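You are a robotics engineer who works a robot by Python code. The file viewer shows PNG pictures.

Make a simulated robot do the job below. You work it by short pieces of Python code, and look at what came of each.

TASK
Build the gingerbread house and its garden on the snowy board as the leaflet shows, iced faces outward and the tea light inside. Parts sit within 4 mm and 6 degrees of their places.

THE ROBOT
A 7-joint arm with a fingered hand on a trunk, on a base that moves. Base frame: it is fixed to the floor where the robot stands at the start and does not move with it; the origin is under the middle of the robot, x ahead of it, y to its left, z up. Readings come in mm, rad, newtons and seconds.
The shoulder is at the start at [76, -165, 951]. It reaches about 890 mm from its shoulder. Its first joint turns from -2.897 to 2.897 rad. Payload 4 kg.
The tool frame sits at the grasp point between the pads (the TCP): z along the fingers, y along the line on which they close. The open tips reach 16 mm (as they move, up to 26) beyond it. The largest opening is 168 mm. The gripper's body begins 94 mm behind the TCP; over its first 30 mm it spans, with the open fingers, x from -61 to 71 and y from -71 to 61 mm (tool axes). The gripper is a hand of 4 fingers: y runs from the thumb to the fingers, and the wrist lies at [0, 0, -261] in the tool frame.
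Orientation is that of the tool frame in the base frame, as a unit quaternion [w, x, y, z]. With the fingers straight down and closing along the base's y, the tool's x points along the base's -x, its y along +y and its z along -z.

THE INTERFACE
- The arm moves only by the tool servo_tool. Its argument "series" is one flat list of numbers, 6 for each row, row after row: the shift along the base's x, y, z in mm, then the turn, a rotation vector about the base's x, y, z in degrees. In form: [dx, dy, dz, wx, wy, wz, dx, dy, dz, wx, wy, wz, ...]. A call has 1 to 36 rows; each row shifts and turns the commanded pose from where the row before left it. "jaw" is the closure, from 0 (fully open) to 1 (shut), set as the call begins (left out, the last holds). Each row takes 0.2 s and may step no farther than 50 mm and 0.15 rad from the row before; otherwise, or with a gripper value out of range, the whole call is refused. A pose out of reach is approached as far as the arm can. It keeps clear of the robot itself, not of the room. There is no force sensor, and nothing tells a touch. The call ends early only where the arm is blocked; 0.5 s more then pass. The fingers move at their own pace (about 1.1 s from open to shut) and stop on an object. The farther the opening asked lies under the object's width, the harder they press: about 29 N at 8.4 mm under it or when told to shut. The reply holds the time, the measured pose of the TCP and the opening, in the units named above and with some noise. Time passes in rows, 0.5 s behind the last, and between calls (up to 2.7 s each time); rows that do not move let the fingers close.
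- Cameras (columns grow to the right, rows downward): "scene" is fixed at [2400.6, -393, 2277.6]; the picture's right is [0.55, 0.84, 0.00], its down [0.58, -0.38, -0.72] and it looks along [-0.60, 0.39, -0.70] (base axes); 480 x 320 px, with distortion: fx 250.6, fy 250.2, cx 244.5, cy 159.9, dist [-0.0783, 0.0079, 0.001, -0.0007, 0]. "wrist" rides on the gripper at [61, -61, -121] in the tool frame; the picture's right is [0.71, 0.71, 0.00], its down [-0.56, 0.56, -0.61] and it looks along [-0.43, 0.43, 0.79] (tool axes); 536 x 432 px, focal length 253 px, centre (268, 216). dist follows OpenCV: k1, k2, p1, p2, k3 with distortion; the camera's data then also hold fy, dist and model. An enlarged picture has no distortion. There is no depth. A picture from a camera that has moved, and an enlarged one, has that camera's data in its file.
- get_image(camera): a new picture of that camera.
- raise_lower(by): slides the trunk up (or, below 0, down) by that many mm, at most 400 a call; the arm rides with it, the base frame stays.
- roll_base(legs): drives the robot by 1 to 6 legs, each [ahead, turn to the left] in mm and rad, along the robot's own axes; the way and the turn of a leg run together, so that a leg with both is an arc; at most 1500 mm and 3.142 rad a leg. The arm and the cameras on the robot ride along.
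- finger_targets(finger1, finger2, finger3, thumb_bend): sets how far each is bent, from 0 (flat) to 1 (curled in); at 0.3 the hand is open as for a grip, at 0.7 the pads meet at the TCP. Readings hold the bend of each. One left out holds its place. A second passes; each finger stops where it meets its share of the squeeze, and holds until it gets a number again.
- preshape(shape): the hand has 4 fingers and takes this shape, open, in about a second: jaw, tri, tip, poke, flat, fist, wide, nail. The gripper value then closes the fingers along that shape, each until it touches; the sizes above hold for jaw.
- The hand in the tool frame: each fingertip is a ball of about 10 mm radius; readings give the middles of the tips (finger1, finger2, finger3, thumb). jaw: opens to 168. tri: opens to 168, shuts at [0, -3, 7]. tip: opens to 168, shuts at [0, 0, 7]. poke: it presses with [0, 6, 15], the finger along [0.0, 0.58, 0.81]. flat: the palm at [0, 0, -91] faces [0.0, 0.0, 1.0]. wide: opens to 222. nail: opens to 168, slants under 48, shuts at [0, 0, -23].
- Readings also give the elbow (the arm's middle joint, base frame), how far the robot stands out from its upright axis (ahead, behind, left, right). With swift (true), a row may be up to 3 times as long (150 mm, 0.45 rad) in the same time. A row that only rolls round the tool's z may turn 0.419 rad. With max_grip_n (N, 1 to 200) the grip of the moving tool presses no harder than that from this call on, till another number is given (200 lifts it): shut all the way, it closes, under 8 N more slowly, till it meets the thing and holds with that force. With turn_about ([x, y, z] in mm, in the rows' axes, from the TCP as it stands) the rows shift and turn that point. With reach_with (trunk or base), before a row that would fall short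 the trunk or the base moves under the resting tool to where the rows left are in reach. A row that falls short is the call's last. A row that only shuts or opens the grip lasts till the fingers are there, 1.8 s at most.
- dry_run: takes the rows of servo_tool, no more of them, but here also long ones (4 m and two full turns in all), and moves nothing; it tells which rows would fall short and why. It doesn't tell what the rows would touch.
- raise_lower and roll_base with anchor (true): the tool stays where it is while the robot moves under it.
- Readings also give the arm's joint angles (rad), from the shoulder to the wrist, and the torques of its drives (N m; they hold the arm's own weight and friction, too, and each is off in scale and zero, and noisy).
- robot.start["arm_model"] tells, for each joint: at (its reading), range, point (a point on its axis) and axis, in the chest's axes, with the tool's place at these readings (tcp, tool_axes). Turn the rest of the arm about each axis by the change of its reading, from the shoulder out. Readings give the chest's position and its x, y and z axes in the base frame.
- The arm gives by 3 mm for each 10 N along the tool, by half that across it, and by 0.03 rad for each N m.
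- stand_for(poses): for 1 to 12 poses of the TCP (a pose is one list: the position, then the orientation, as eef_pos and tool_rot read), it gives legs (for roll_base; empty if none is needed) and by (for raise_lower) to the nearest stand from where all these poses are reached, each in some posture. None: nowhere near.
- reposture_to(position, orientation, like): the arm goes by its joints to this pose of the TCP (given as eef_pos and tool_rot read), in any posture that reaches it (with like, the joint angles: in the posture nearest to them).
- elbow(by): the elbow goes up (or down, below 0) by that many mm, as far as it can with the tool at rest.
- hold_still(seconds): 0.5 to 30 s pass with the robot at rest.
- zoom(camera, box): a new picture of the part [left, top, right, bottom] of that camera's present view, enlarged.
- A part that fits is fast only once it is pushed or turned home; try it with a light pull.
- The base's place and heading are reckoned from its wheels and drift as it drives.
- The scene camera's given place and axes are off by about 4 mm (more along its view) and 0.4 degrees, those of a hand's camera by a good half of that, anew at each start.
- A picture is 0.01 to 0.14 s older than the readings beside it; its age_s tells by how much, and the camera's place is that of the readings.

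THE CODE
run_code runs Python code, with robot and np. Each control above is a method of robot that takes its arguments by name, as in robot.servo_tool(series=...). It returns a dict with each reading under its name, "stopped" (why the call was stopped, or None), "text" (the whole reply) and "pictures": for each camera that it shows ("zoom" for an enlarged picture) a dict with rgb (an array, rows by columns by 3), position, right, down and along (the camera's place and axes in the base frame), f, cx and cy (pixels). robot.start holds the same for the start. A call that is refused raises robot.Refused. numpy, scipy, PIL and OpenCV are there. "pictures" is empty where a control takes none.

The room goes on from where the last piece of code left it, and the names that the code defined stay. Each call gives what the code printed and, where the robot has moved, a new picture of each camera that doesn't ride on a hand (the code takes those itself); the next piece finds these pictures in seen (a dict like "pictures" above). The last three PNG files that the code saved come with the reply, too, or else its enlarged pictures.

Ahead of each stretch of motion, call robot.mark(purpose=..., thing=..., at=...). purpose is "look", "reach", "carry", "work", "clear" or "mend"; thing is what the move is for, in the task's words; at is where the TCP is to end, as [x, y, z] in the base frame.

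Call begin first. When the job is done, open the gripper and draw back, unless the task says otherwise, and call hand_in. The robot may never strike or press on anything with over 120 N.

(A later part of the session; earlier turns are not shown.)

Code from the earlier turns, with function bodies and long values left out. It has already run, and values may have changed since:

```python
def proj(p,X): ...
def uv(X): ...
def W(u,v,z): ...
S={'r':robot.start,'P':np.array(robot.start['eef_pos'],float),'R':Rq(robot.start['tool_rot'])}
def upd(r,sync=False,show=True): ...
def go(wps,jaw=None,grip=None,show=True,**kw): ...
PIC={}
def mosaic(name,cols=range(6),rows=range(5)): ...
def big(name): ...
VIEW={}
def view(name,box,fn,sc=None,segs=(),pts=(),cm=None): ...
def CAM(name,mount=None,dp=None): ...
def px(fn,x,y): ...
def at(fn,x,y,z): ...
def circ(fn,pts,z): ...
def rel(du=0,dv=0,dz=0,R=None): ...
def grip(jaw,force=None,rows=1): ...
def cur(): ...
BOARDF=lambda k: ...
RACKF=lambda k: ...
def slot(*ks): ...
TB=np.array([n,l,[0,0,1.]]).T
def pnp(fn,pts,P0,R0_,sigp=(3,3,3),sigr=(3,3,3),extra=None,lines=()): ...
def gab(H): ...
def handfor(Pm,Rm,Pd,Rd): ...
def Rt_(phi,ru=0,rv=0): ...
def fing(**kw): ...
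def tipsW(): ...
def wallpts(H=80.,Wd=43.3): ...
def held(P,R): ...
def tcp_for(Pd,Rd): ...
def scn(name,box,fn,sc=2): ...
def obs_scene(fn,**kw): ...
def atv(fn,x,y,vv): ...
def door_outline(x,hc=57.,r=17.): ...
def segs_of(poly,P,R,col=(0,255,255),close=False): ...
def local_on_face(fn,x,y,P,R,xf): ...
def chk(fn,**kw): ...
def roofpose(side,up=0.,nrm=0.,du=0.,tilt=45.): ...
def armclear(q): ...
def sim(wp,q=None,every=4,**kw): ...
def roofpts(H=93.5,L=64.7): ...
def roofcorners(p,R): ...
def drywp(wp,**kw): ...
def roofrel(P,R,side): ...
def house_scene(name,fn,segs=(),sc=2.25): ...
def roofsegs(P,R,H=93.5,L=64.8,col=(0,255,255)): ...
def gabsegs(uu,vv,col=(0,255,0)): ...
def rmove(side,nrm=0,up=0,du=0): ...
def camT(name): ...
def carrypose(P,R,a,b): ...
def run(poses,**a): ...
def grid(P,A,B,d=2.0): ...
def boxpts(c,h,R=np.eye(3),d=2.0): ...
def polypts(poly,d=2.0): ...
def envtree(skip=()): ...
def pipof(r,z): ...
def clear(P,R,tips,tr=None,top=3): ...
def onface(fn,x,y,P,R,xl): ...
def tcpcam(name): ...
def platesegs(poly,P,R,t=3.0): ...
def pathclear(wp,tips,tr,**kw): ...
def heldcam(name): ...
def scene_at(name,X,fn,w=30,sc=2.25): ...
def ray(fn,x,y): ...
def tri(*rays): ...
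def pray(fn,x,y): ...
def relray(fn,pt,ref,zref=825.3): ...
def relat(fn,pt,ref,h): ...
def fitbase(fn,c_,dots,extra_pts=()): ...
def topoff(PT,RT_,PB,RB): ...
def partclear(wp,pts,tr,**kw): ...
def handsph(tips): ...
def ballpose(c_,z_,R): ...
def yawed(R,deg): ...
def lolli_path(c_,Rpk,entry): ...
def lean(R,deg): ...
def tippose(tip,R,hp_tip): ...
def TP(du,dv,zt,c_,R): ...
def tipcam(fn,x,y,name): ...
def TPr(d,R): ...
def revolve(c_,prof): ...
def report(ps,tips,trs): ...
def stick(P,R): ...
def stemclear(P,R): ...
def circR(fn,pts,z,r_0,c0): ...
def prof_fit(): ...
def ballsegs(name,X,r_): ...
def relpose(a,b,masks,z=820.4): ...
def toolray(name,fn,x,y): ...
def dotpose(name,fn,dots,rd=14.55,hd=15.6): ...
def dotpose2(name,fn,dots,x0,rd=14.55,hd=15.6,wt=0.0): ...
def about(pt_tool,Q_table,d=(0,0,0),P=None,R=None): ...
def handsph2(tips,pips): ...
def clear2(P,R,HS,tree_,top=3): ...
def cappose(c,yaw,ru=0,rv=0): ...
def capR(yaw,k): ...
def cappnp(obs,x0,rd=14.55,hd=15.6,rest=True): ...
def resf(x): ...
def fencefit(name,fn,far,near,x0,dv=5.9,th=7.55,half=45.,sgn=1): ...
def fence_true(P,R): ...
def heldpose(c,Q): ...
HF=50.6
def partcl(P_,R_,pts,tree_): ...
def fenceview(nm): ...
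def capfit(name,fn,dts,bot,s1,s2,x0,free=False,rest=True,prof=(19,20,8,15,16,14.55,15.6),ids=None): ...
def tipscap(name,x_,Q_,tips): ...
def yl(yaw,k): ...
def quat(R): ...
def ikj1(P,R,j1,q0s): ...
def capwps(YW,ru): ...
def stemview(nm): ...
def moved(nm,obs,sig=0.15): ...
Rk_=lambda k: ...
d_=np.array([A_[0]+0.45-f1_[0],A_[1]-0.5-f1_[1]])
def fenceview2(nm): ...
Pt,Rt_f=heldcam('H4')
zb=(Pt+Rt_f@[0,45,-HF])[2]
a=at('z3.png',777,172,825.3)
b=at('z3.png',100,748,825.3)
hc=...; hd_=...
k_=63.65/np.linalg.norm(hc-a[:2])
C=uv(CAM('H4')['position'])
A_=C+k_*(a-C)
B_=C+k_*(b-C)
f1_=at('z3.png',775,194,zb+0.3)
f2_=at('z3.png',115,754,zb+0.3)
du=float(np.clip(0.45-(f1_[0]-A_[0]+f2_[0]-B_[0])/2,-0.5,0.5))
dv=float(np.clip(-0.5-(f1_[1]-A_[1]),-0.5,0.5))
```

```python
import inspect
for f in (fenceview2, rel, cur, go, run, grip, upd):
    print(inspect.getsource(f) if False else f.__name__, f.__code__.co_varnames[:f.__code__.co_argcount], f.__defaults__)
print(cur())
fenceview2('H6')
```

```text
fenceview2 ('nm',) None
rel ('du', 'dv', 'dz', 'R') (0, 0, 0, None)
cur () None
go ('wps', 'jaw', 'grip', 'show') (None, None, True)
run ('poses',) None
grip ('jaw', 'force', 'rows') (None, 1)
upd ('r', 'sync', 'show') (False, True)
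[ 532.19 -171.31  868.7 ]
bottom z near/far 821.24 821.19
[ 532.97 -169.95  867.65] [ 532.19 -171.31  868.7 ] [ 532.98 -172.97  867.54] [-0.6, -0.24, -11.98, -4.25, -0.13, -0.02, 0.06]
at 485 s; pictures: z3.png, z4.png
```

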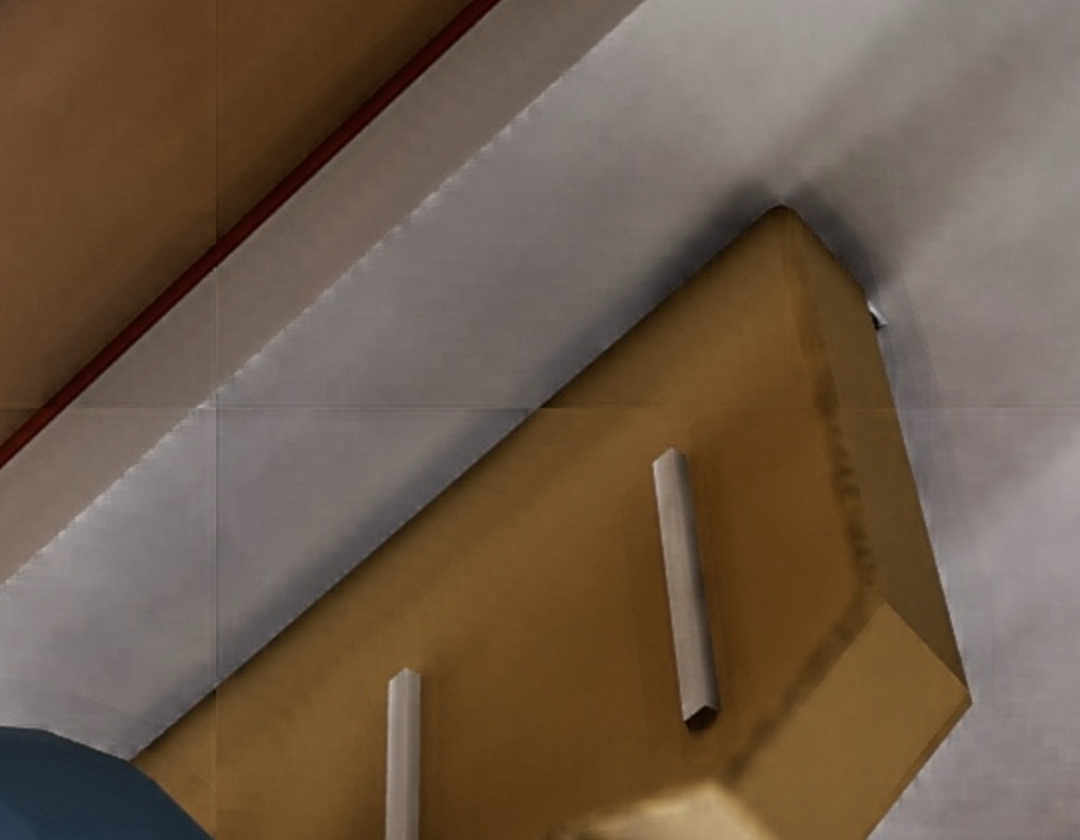

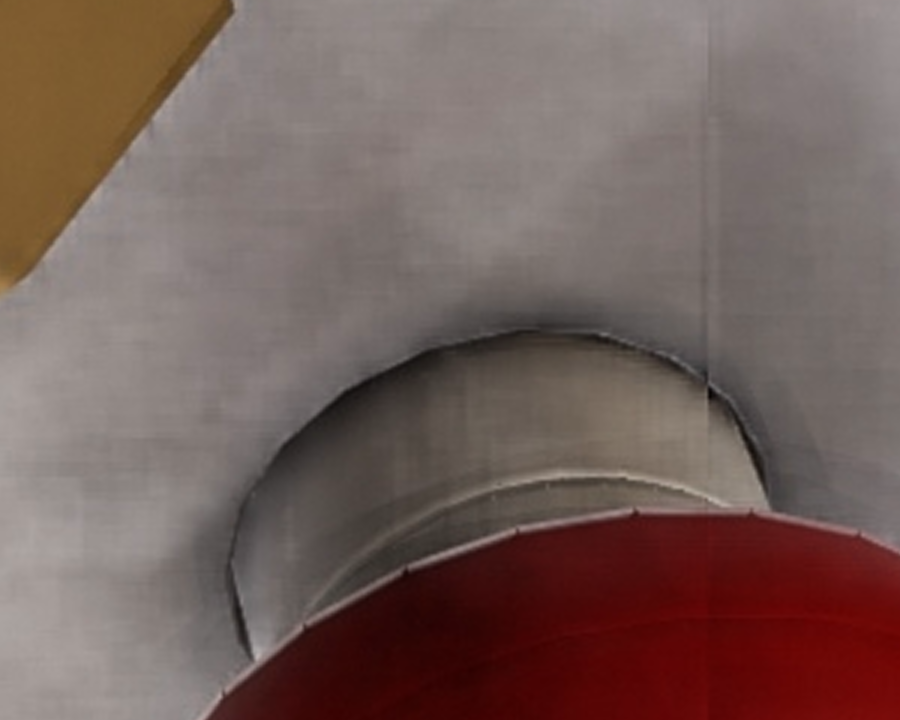

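```python
from PIL import Image
for nm in ('H4','H6'):
    view(nm,(150,100,390,340),f'c_{nm}.png',sc=4)
a=[np.array(Image.open(f'c_{nm}.png')) for nm in ('H4','H6')]
Image.fromarray(np.hstack(a)).save('cmp.png')
import os
for nm in ('H4','H6'): os.remove(f'c_{nm}.png')
print(PIC['H4'].keys())
```

```text
dict_keys(['position', 'right', 'down', 'along', 'f', 'cx', 'cy', 'age_s', 'rgb', 'jpg', 'eef', 'Rt', 'q', 'Pc', 'Rc', 'tips', 'chest'])
at 485 s; pictures: cmp.png
```

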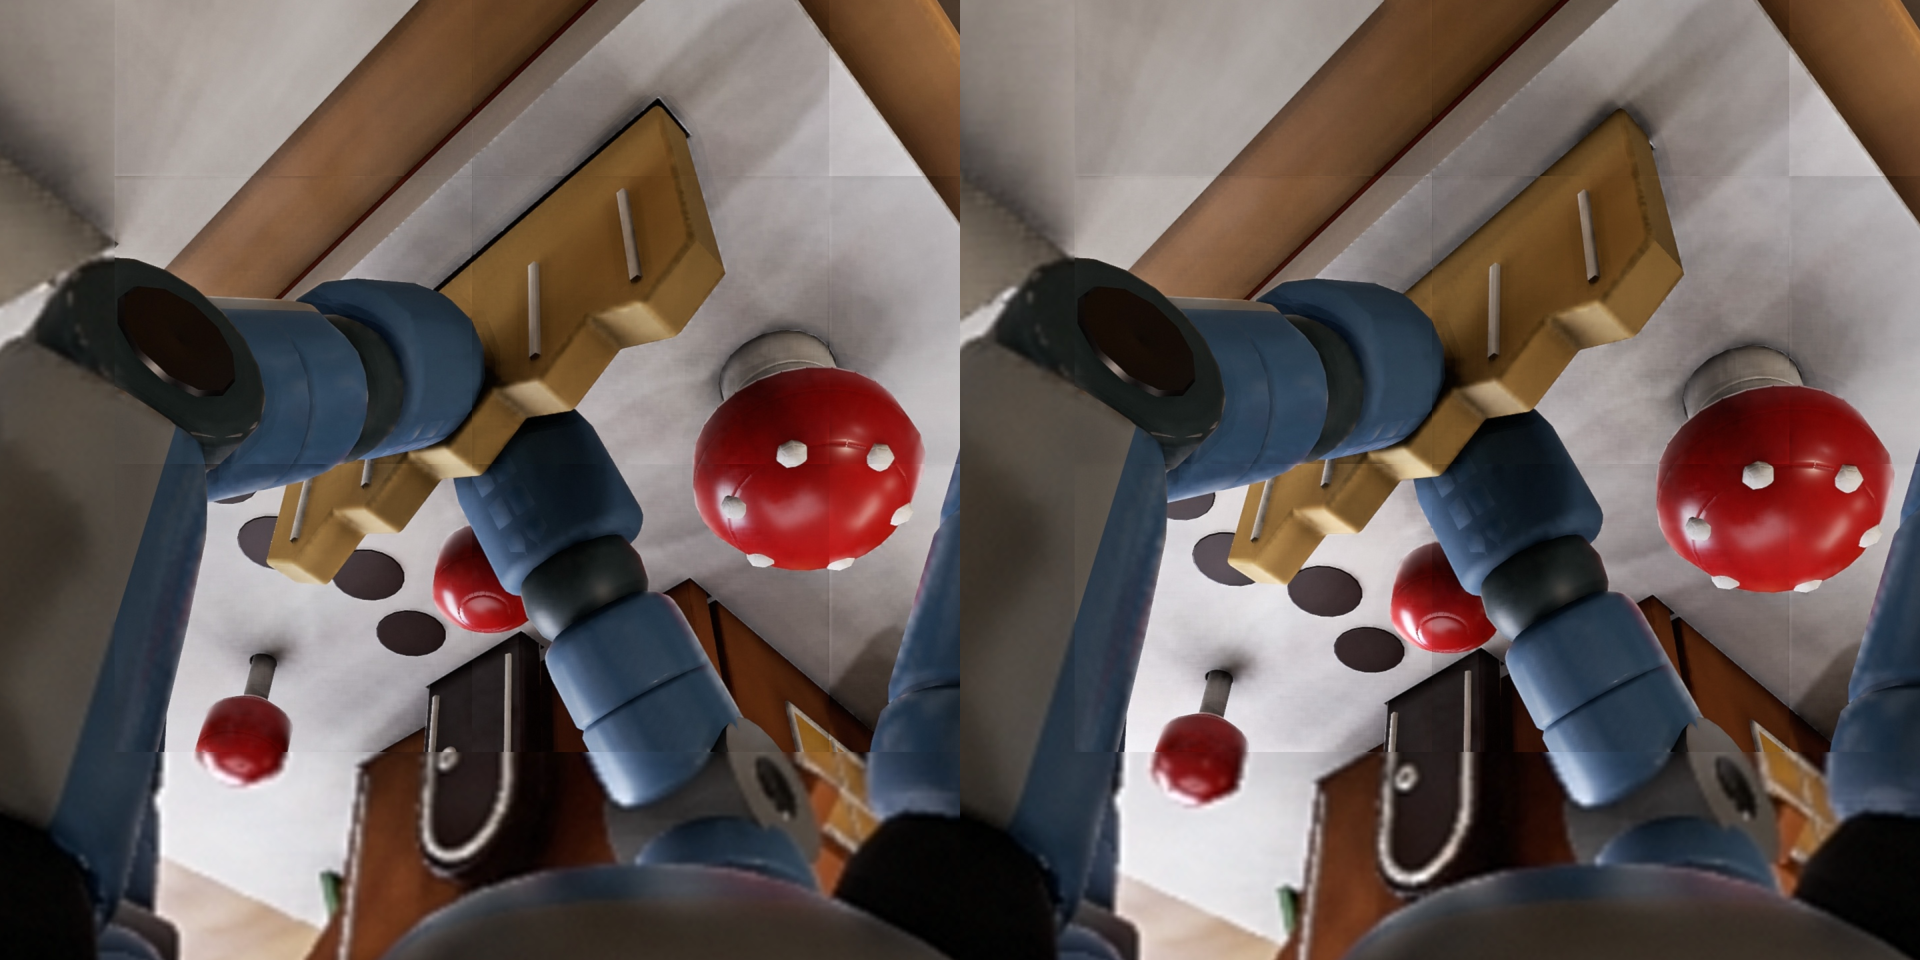

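```python
for nm in ('H3','H4','H6'):
    try:
        print(nm, tcpcam(nm), uv(PIC[nm]['eef']))
    except Exception as e: print(nm,e)
print(HF)
```

```text
H3 [ 534.32 -170.9   879.05] [ 535.22 -172.06  880.7 ]
H4 [ 532.43 -171.34  872.35] [ 533.97 -171.15  875.1 ]
H6 [ 532.97 -169.95  867.65] [ 532.19 -171.31  868.7 ]
50.6
at 485 s; pictures: none, as the robot has not moved
```

```python
robot.mark(purpose="carry", thing="fence", at=[float(x) for x in W(533.3,-173.3,855.0)])
go([rel(0.3,-0.3,-6)+(3,)])
fenceview2('H7')
view('H7',(150,100,390,340),'c7.png',sc=4)
```

```text
t 485.9 pos [561.4, 31.9, 864.6] err [1.48 0.33 3.06] rot err [ 0.05 -0.31 -0.11] w 7.8 stop None q [-1.253, 0.761, 0.475, 1.934, 0.086, 0.752, 0.447] trunk [-580.0, 10.0]
bottom z near/far 816.66 816.75
[ 534.04 -174.07  863.14] [ 534.77 -173.5   864.6 ] [ 533.28 -173.27  861.54] [-1.67, -1.62, -11.64, -5.22, -1.27, -0.88, 0.04]
at 486 s; pictures: scene, z3.png, z4.png, c7.png
```

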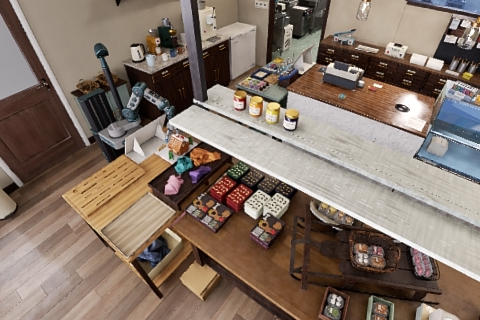

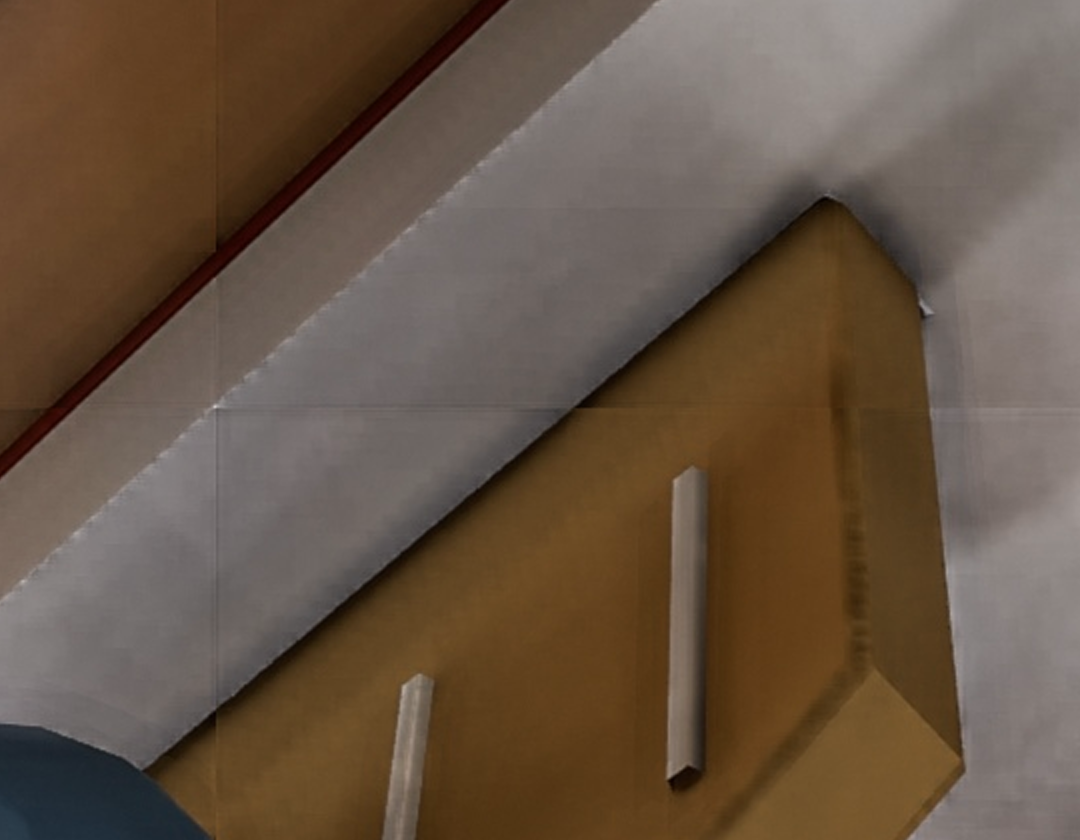

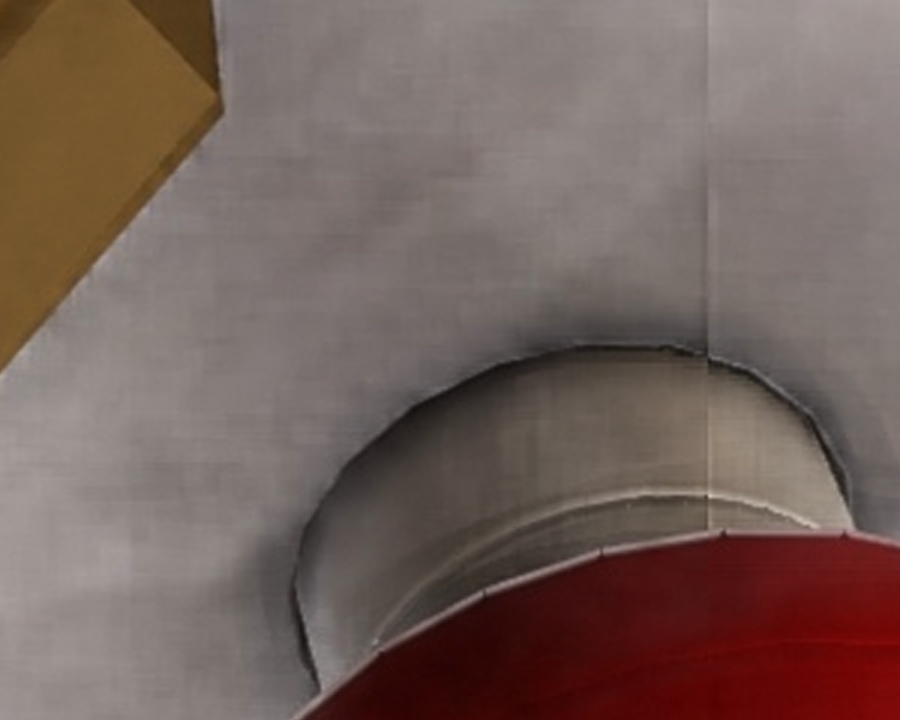

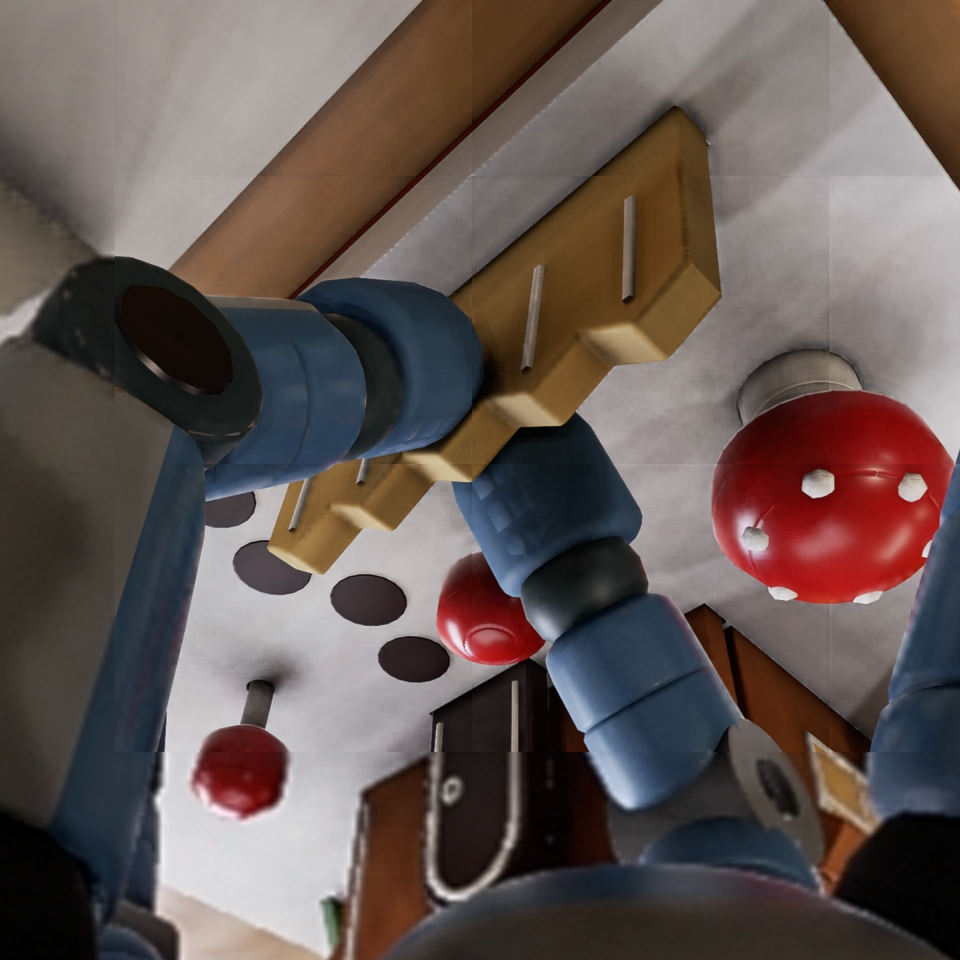

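```python
import dis
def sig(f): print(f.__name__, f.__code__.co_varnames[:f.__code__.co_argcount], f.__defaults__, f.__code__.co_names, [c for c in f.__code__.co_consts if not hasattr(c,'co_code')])
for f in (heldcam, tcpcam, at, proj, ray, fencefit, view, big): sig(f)
print(type(CAM), list(CAM.keys())[-5:] if isinstance(CAM,dict) else None)
print(CAM['H7'] if isinstance(CAM,dict) else None)
print(heldcam('H7'))
```

```text
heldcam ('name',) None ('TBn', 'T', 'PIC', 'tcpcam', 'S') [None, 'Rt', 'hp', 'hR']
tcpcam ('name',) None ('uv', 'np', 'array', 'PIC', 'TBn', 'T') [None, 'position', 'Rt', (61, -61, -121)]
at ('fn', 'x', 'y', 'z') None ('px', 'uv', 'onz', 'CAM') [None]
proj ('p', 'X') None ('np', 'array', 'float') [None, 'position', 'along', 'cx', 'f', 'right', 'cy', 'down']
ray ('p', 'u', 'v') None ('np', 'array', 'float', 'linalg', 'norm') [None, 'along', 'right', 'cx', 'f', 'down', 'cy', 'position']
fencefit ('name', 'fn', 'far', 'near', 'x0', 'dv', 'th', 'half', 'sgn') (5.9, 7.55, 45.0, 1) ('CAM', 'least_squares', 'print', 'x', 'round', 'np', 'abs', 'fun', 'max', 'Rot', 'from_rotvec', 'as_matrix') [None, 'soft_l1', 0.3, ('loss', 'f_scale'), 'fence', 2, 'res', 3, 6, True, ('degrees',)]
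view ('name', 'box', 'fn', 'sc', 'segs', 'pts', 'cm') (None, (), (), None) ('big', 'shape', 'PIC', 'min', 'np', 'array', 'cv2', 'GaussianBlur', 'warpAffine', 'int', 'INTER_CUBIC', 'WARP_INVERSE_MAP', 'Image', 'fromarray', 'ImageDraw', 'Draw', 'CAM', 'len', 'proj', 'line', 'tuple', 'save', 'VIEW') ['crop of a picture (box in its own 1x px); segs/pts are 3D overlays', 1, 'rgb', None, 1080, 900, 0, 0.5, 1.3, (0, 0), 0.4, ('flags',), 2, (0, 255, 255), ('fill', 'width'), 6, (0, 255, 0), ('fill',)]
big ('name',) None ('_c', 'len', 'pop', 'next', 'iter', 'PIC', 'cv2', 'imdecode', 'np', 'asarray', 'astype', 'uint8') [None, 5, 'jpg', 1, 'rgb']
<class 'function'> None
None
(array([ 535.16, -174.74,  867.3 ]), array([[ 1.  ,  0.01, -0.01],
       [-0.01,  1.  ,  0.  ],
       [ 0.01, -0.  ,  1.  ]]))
at 486 s; pictures: none, as the robot has not moved
```

```python
view('H4',(210,115,340,255),'f4.png',sc=8)
view('H7',(210,115,340,255),'f7.png',sc=8)
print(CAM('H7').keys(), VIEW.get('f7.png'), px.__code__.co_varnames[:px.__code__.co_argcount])
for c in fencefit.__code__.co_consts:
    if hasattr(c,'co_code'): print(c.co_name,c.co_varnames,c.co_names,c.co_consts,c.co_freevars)
```

```text
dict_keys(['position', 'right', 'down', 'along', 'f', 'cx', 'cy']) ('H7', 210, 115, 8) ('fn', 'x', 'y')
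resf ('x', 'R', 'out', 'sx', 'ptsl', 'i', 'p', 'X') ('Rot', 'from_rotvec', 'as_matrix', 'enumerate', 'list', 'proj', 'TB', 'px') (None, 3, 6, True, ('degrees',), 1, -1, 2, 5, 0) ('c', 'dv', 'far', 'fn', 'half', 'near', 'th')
at 486 s; pictures: f4.png, f7.png
```

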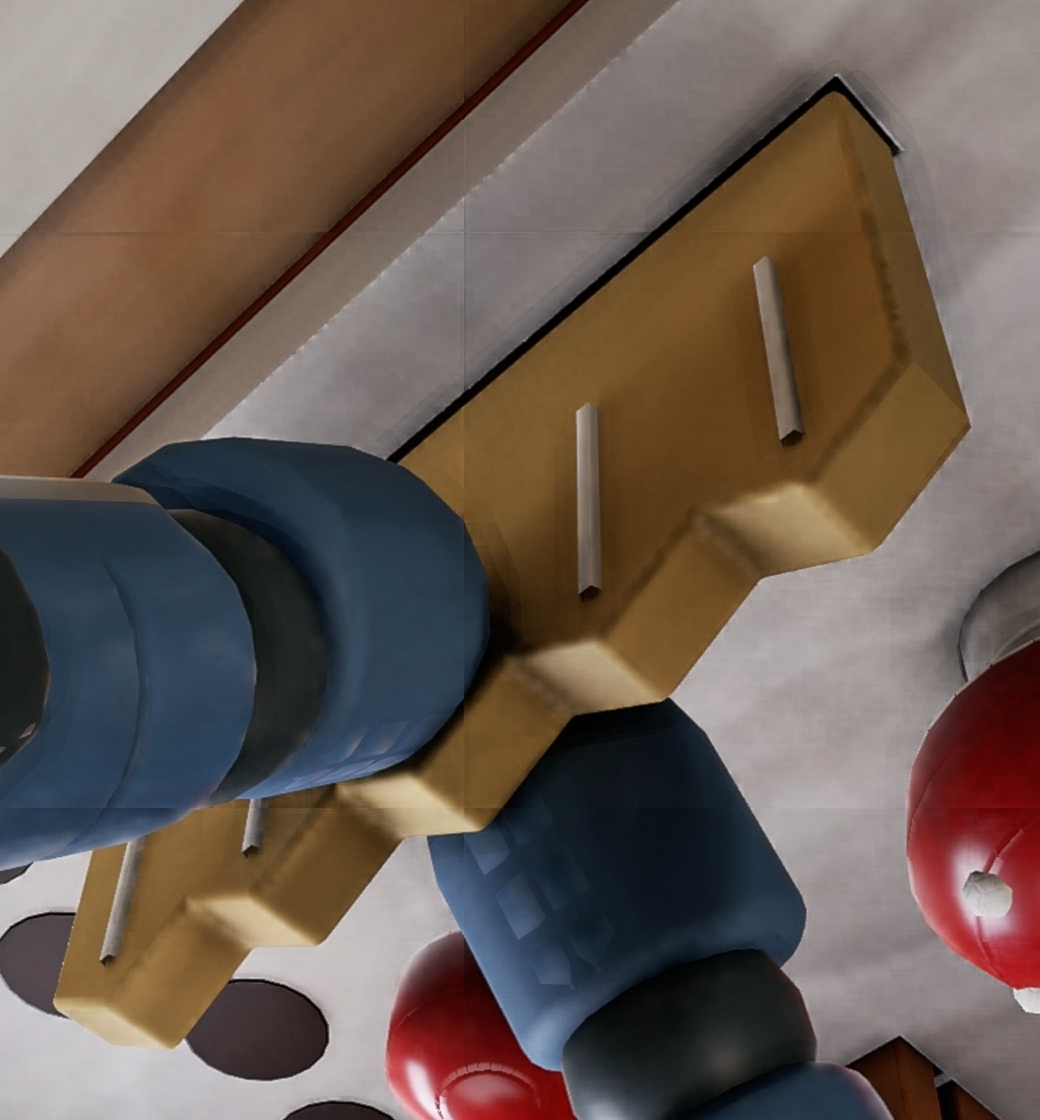

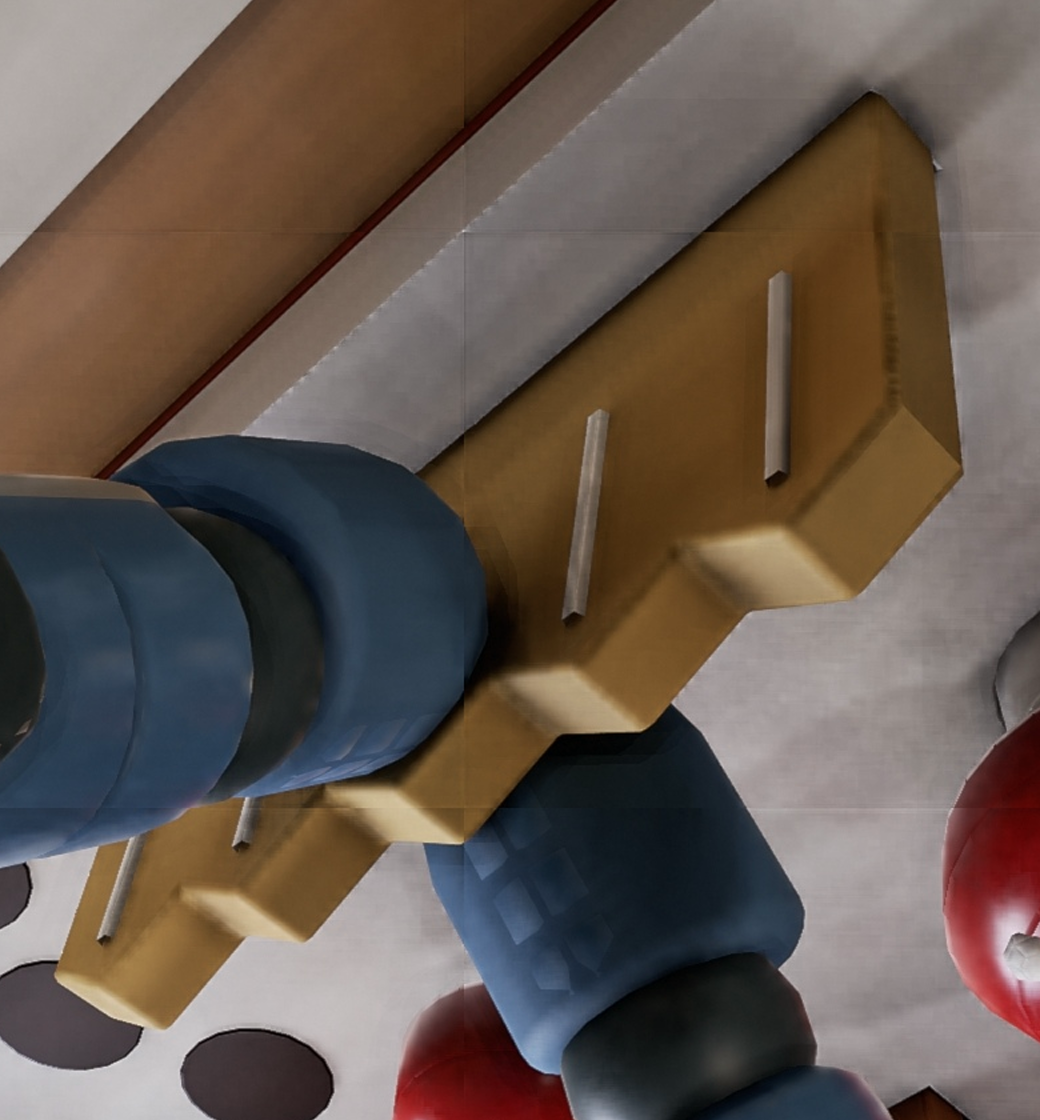

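```python
from scipy.optimize import least_squares
from scipy.spatial.transform import Rotation as Rot
def fmodel(dv=5.9,th=7.55,half=45.0):
    far={i:np.array([ th/2, half-9*i*half/45, (0 if i%2 else -dv)]) for i in range(11)}
    near={i:np.array([-th/2, half-9*i*half/45, (0 if i%2 else -dv)]) for i in range(11)}
    return far,near
def ffit(name,fn,farp,nearp,ice=None,icez=(-10.5,-28.0),x0=(535,-171,878,0,0,0),show=True):
    c=CAM(name); far,near=fmodel()
    M=[far[i] for i in farp]+[near[i] for i in nearp]; U=[px(fn,*p) for p in farp.values()]+[px(fn,*p) for p in nearp.values()]
    if ice:
        for (y,top),p in ice.items():
            M.append(np.array([-7.55/2-0.6,y,icez[0] if top else icez[1]])); U.append(px(fn,*p))
    M=np.array(M);U=np.array(U)
    def res(x):
        R=Rot.from_rotvec(x[3:6],degrees=True).as_matrix()
        return np.concatenate([np.array(proj(c,TB@(x[:3]+R@m)))[:2]-u_ for m,u_ in zip(M,U)])
    s=least_squares(res,x0,loss='soft_l1',f_scale=0.3)
    R=Rot.from_rotvec(s.x[3:6],degrees=True).as_matrix()
    if show:
        print(name,'pose',s.x.round(2),'res',np.abs(s.fun).max().round(2),np.sqrt((s.fun**2).mean()).round(2))
        for y in (45,-45):
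            print('  bottom',y,[(s.x[:3]+R@np.array([xx,y,-HF])).round(2) for xx in (-3.8,3.8)])
    return s.x,R,s
f4=dict(zip(range(10),[(970,428),(871,553),(760,579),(667,698),(572,716),(479,830),(401,837),(318,944),(251,947),(176,1047)]))
n4={0:(917,362),1:(807,486),3:(602,641),5:(411,774),7:(254,896),9:(113,1003)}
f7=dict(zip(range(10),[(962,471),(855,597),(748,612),(646,731),(556,736),(463,843),(388,844),(305,940),(245,938),(166,1027)]))
n7={0:(902,403),1:(786,527),3:(577,668),5:(392,784),7:(239,889),9:(105,980)}
x4,R4_,_=ffit('H4','f4.png',f4,n4)
x7,R7_,_=ffit('H7','f7.png',f7,n7)
print('slot H4', at('f4.png',836,76,825.3), at('f4.png',903,151,825.3), at('f4.png',387,458,825.3))
print('slot H7', at('f7.png',873,90,825.3), at('f7.png',944,168,825.3), at('f7.png',413,471,825.3))
print(heldcam('H4'))
```

```text
Traceback (most recent call last):
  File "code346", line 28, in <module>
    x4,R4_,_=ffit('H4','f4.png',f4,n4)
             ~~~~^^^^^^^^^^^^^^^^^^^^^
  File "code346", line 17, in ffit
    s=least_squares(res,x0,loss='soft_l1',f_scale=0.3)
  File "code346", line 16, in res
    return np.concatenate([np.array(proj(c,TB@(x[:3]+R@m)))[:2]-u_ for m,u_ in zip(M,U)])
                           ~~~~~~~~~~~~~~~~~~~~~~~~~~~~~~~~~~~~^~~
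numpy._core._exceptions._UFuncNoLoopError: ufunc 'subtract' did not contain a loop with signature matching types (dtype('float64'), dtype('<U32')) -> None
at 486 s; pictures: none, as the robot has not moved
```

```python
print(px('f4.png',100,100))
def ffit(name,fn,farp,nearp,x0=(535,-171,878,0,0,0),show=True):
    c=CAM(name); far,near=fmodel()
    M=np.array([far[i] for i in farp]+[near[i] for i in nearp])
    U=np.array([px(fn,*p)[1:] for p in list(farp.values())+list(nearp.values())],float)
    def res(x):
        R=Rot.from_rotvec(x[3:6],degrees=True).as_matrix()
        return np.concatenate([np.array(proj(c,TB@(x[:3]+R@m)))[:2]-u_ for m,u_ in zip(M,U)])
    s=least_squares(res,x0,loss='soft_l1',f_scale=0.3)
    R=Rot.from_rotvec(s.x[3:6],degrees=True).as_matrix()
    if show:
        print(name,'pose',s.x.round(2),'res',np.abs(s.fun).max().round(2),np.sqrt((s.fun**2).mean()).round(2))
        for y in (45,-45):
            print('  bottom',y,[(s.x[:3]+R@np.array([xx,y,-HF])).round(2) for xx in (-3.8,3.8)])
    return s.x,R,s
x4,R4_,_=ffit('H4','f4.png',f4,n4)
x7,R7_,_=ffit('H7','f7.png',f7,n7)
print('slot H4', at('f4.png',836,76,825.3), at('f4.png',903,151,825.3), at('f4.png',387,458,825.3))
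print('slot H7', at('f7.png',873,90,825.3), at('f7.png',944,168,825.3), at('f7.png',413,471,825.3))
print(heldcam('H4'))
```

```text
('H4', 222.5, 127.5)
H4 pose [ 534.4  -172.94  875.28   -0.66    2.29   -1.  ] res 1.61 0.46
  bottom 45 [array([ 529.35, -128.45,  824.34]), array([ 536.94, -128.58,  824.03])]
  bottom -45 [array([ 527.79, -218.43,  825.41]), array([ 535.39, -218.56,  825.11])]
H7 pose [ 535.03 -177.5   866.45    4.69   -0.6    -1.1 ] res 1.23 0.4
  bottom 45 [array([ 532.64, -128.45,  819.67]), array([ 540.23, -128.6 ,  819.75])]
  bottom -45 [array([ 530.95, -218.13,  812.3 ]), array([ 538.55, -218.28,  812.38])]
slot H4 [ 529.49 -126.68  825.3 ] [ 538.33 -126.58  825.3 ] [ 528.96 -179.03  825.3 ]
slot H7 [ 530.09 -126.83  825.3 ] [ 538.92 -126.66  825.3 ] [ 529.11 -176.88  825.3 ]
(array([ 533.56, -172.02,  876.51]), array([[ 1.  ,  0.01, -0.  ],
       [-0.01,  1.  , -0.  ],
       [ 0.  ,  0.  ,  1.  ]]))
at 486 s; pictures: none, as the robot has not moved
```

```python
def onface(name,fn,p,x,R,xl=-3.775):
    c=CAM(name); _,a,b=px(fn,*p)
    d=ray(c,a,b); o=np.array(c['position'],float)
    TBm=TB
    o=np.linalg.solve(TBm,o); d=np.linalg.solve(TBm,d)
    ol=R.T@(o-x[:3]); dl=R.T@d
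    t=(xl-ol[0])/dl[0]
    return (ol+t*dl).round(2)
for nm,fn,x,R,pts in (('H4','f4.png',x4,R4_,[(836,92),(399,463),(764,258),(792,440),(587,404),(589,596)]),('H7','f7.png',x7,R7_,[(876,92),(415,472),(781,271),(776,483),(598,410),(573,621)])):
    print(nm,[onface(nm,fn,p,x,R) for p in pts])
print('far face', onface('H4','f4.png',(891,153),x4,R4_,3.775), onface('H7','f7.png',(932,155),x7,R7_,3.775))
view('H7',(305,120,335,145),'g7.png',sc=32)
view('H4',(302,118,332,143),'g4.png',sc=32)
view('H6',(302,120,332,145),'g6.png',sc=32)
```

```text
Traceback (most recent call last):
  File "code348", line 10, in <module>
    print(nm,[onface(nm,fn,p,x,R) for p in pts])
              ~~~~~~^^^^^^^^^^^^^
  File "code348", line 5, in onface
    o=np.linalg.solve(TBm,o); d=np.linalg.solve(TBm,d)
                                ~~~~~~~~~~~~~~~^^^^^^^
ValueError: solve: Input operand 1 has a mismatch in its core dimension 0, with gufunc signature (m,m),(m,n)->(m,n) (size 2 is different from 3)
at 486 s; pictures: none, as the robot has not moved
```

```python
def onface(name,fn,p,x,R,xl=-3.775):
    c=CAM(name); _,a,b=px(fn,*p)
    o,d=ray(c,a,b)
    o=np.linalg.solve(TB,np.array(o,float)); d=np.linalg.solve(TB,np.array(d,float))
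    ol=R.T@(o-x[:3]); dl=R.T@d
    t=(xl-ol[0])/dl[0]
    return (ol+t*dl).round(2)
for nm,fn,x,R,pts in (('H4','f4.png',x4,R4_,[(836,92),(399,463),(764,258),(792,440),(587,404),(589,596)]),('H7','f7.png',x7,R7_,[(876,92),(415,472),(781,271),(776,483),(598,410),(573,621)])):
    print(nm,[onface(nm,fn,p,x,R) for p in pts])
print('far face', onface('H4','f4.png',(891,153),x4,R4_,3.775), onface('H7','f7.png',(932,155),x7,R7_,3.775))
view('H7',(305,120,335,145),'g7.png',sc=32)
view('H4',(302,118,332,143),'g4.png',sc=32)
view('H6',(302,120,332,145),'g6.png',sc=32)
```

```text
H4 [array([ -3.78,  46.37, -46.57]), array([ -3.78,  -3.28, -46.05]), array([ -3.78,  36.87, -31.01]), array([-3.78, 35.78, -6.02]), array([ -3.78,  18.73, -30.67]), array([-3.78, 17.4 , -5.65])]
H7 [array([ -3.77,  45.81, -50.5 ]), array([ -3.77,  -6.  , -46.48]), array([ -3.77,  36.13, -33.28]), array([-3.77, 35.43, -5.63]), array([ -3.78,  17.53, -32.87]), array([-3.77, 17.24, -5.54])]
far face [  3.78  46.45 -47.23] [  3.78  45.87 -51.19]
at 486 s; pictures: g7.png, g4.png, g6.png
```

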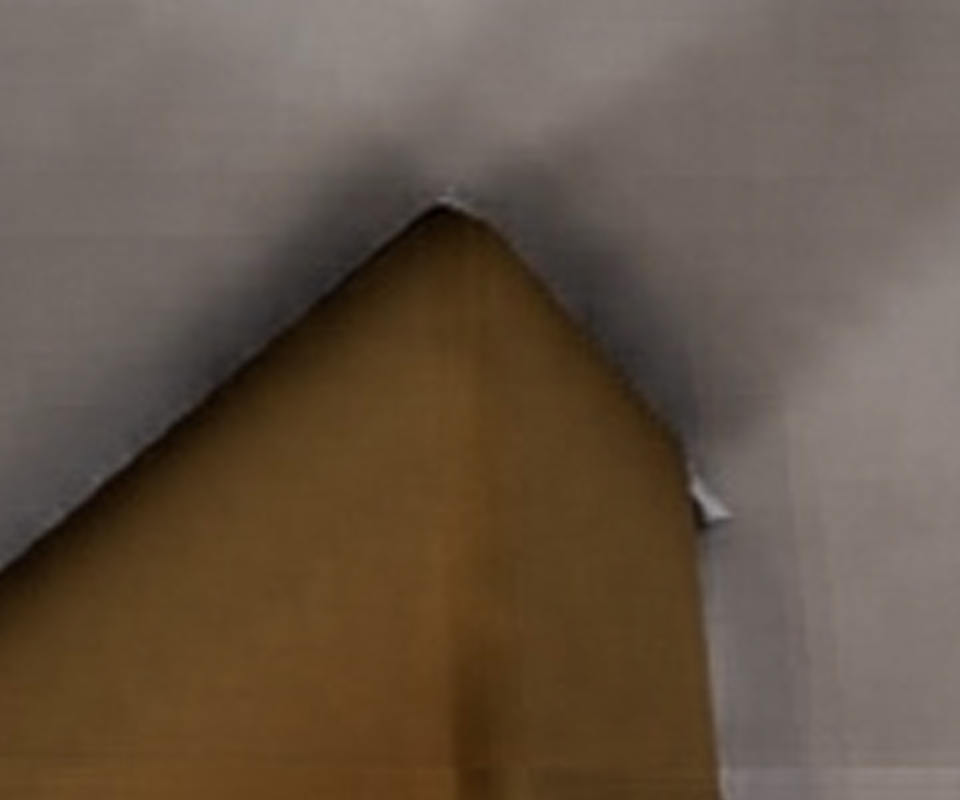

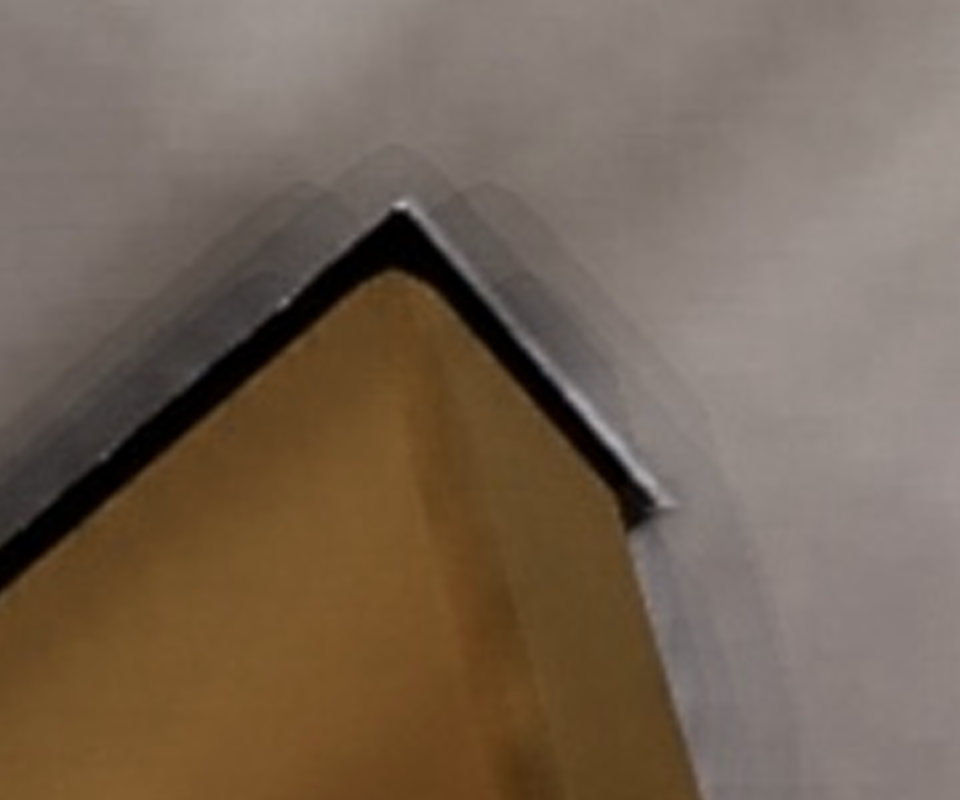

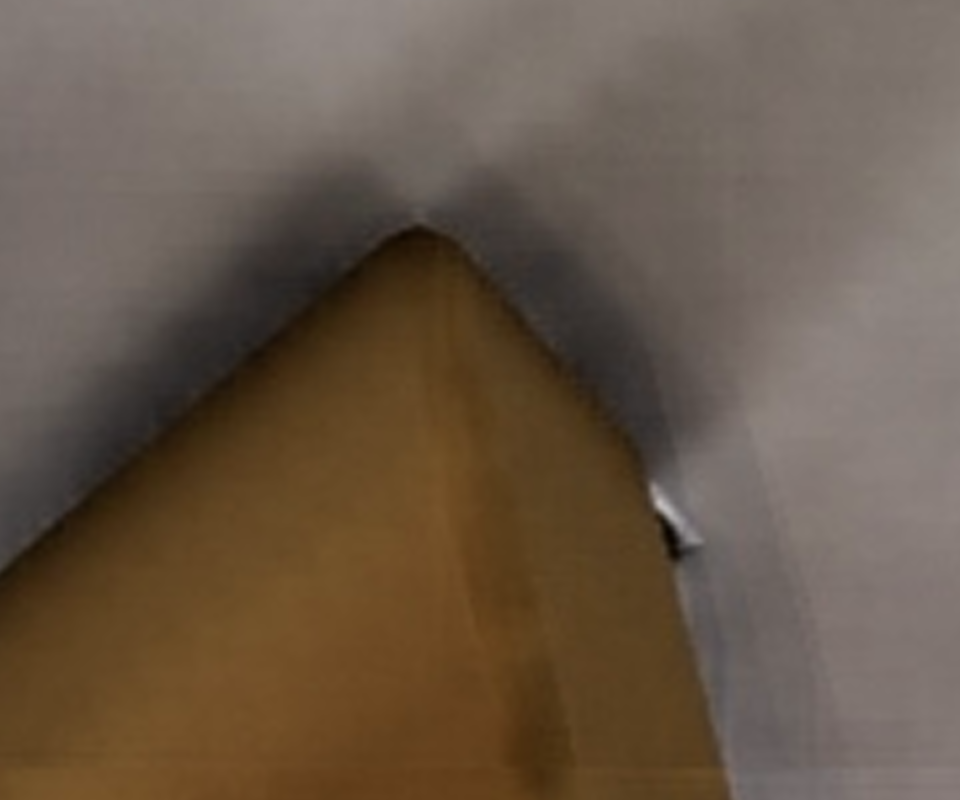

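```python
robot.mark(purpose="mend", thing="fence", at=[float(x) for x in W(533.3,-175.8,864.0)])
go([rel(0.0,-2.5,2.5)+(2,)])
mosaic('H8',cols=range(2,5),rows=range(0,4))
print(tcpcam('H8'),cur(),uv(S['P']),S['r']['joint torques'])
view('H8',(300,117,340,150),'g8.png',sc=26)
view('H8',(210,115,340,255),'f8.png',sc=8)
```

```text
t 486.7 pos [561.2, 31.7, 864.8] err [0.37 2.46 0.76] rot err [ 0.11 -0.2   0.2 ] w 7.4 stop None q [-1.253, 0.763, 0.471, 1.939, 0.084, 0.75, 0.443] trunk [-580.0, 10.0]
[ 534.65 -172.82  862.54] [ 534.51 -173.61  864.8 ] [ 533.28 -175.77  864.04] [-1.15, -0.29, -12.8, -4.49, -0.38, -0.11, 0.07]
at 487 s; pictures: scene, g8.png, f8.png
```

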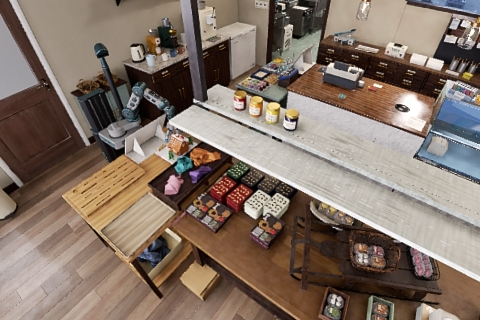

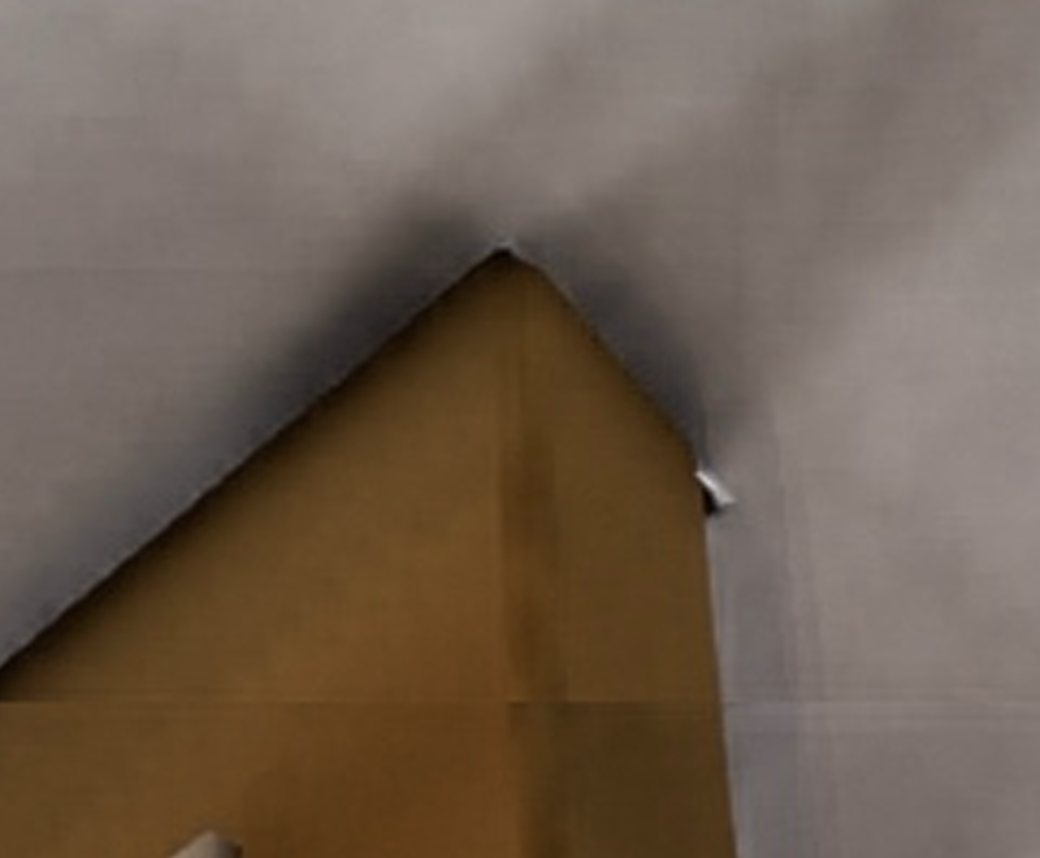

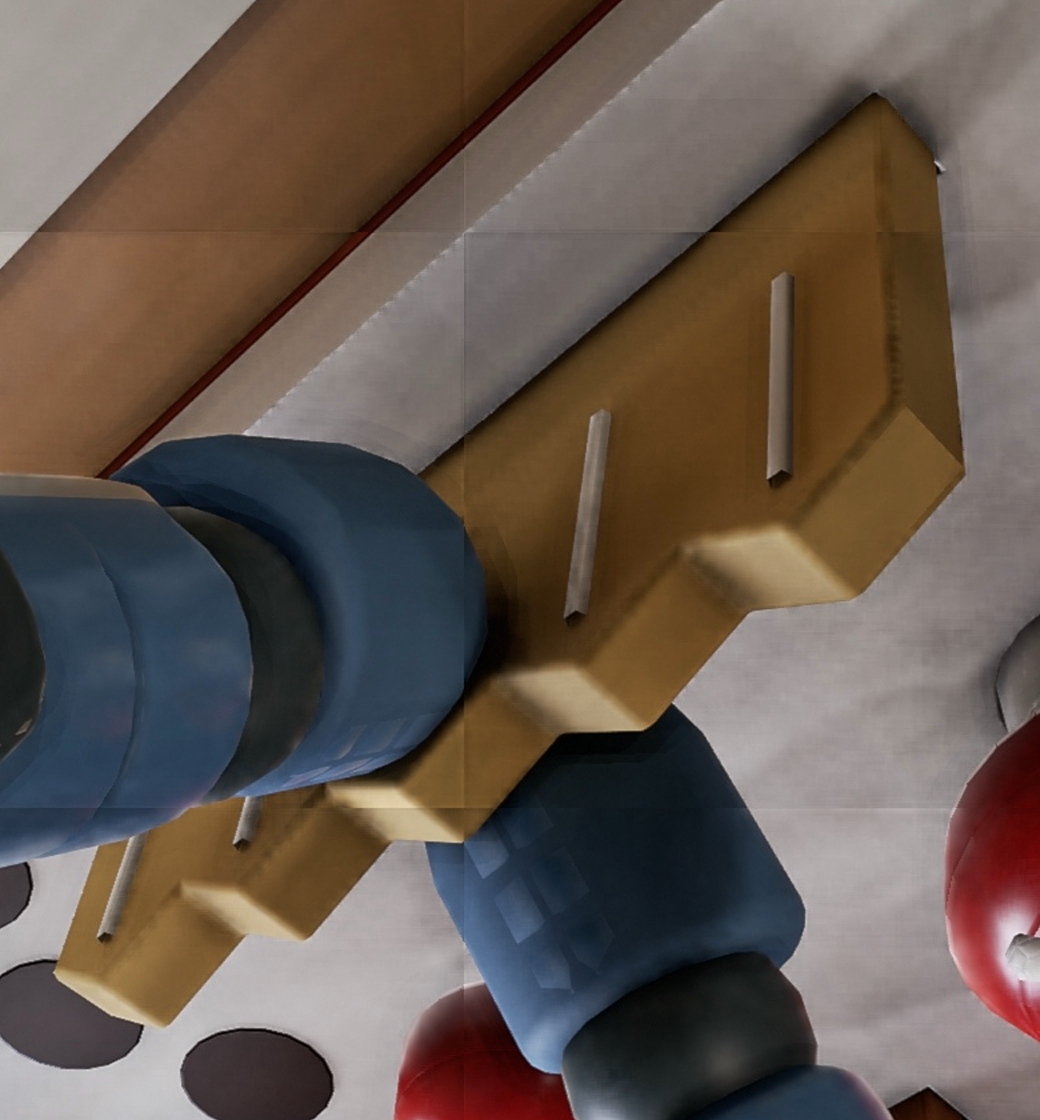

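```python
go([rel(0.2,-1.6,0.3)+(2,)])
mosaic('H9',cols=range(2,5),rows=range(0,4))
print(tcpcam('H9'),cur(),uv(S['P']),S['r']['joint torques'])
view('H9',(300,117,340,150),'g9.png',sc=26)
view('H9',(210,115,340,255),'f9.png',sc=8)
```

```text
t 487.4 pos [561.6, 30.1, 864.0] err [ 0.    2.28 -0.34] rot err [ 0.11 -0.2   0.2 ] w 7.4 stop None q [-1.253, 0.764, 0.468, 1.943, 0.084, 0.749, 0.442] trunk [-580.0, 10.0]
[ 532.85 -174.69  864.94] [ 534.31 -175.25  864.  ] [ 533.48 -177.37  864.34] [0.04, 0.29, -12.83, -4.52, 0.05, 0.09, 0.03]
at 487 s; pictures: scene, g9.png, f9.png
```

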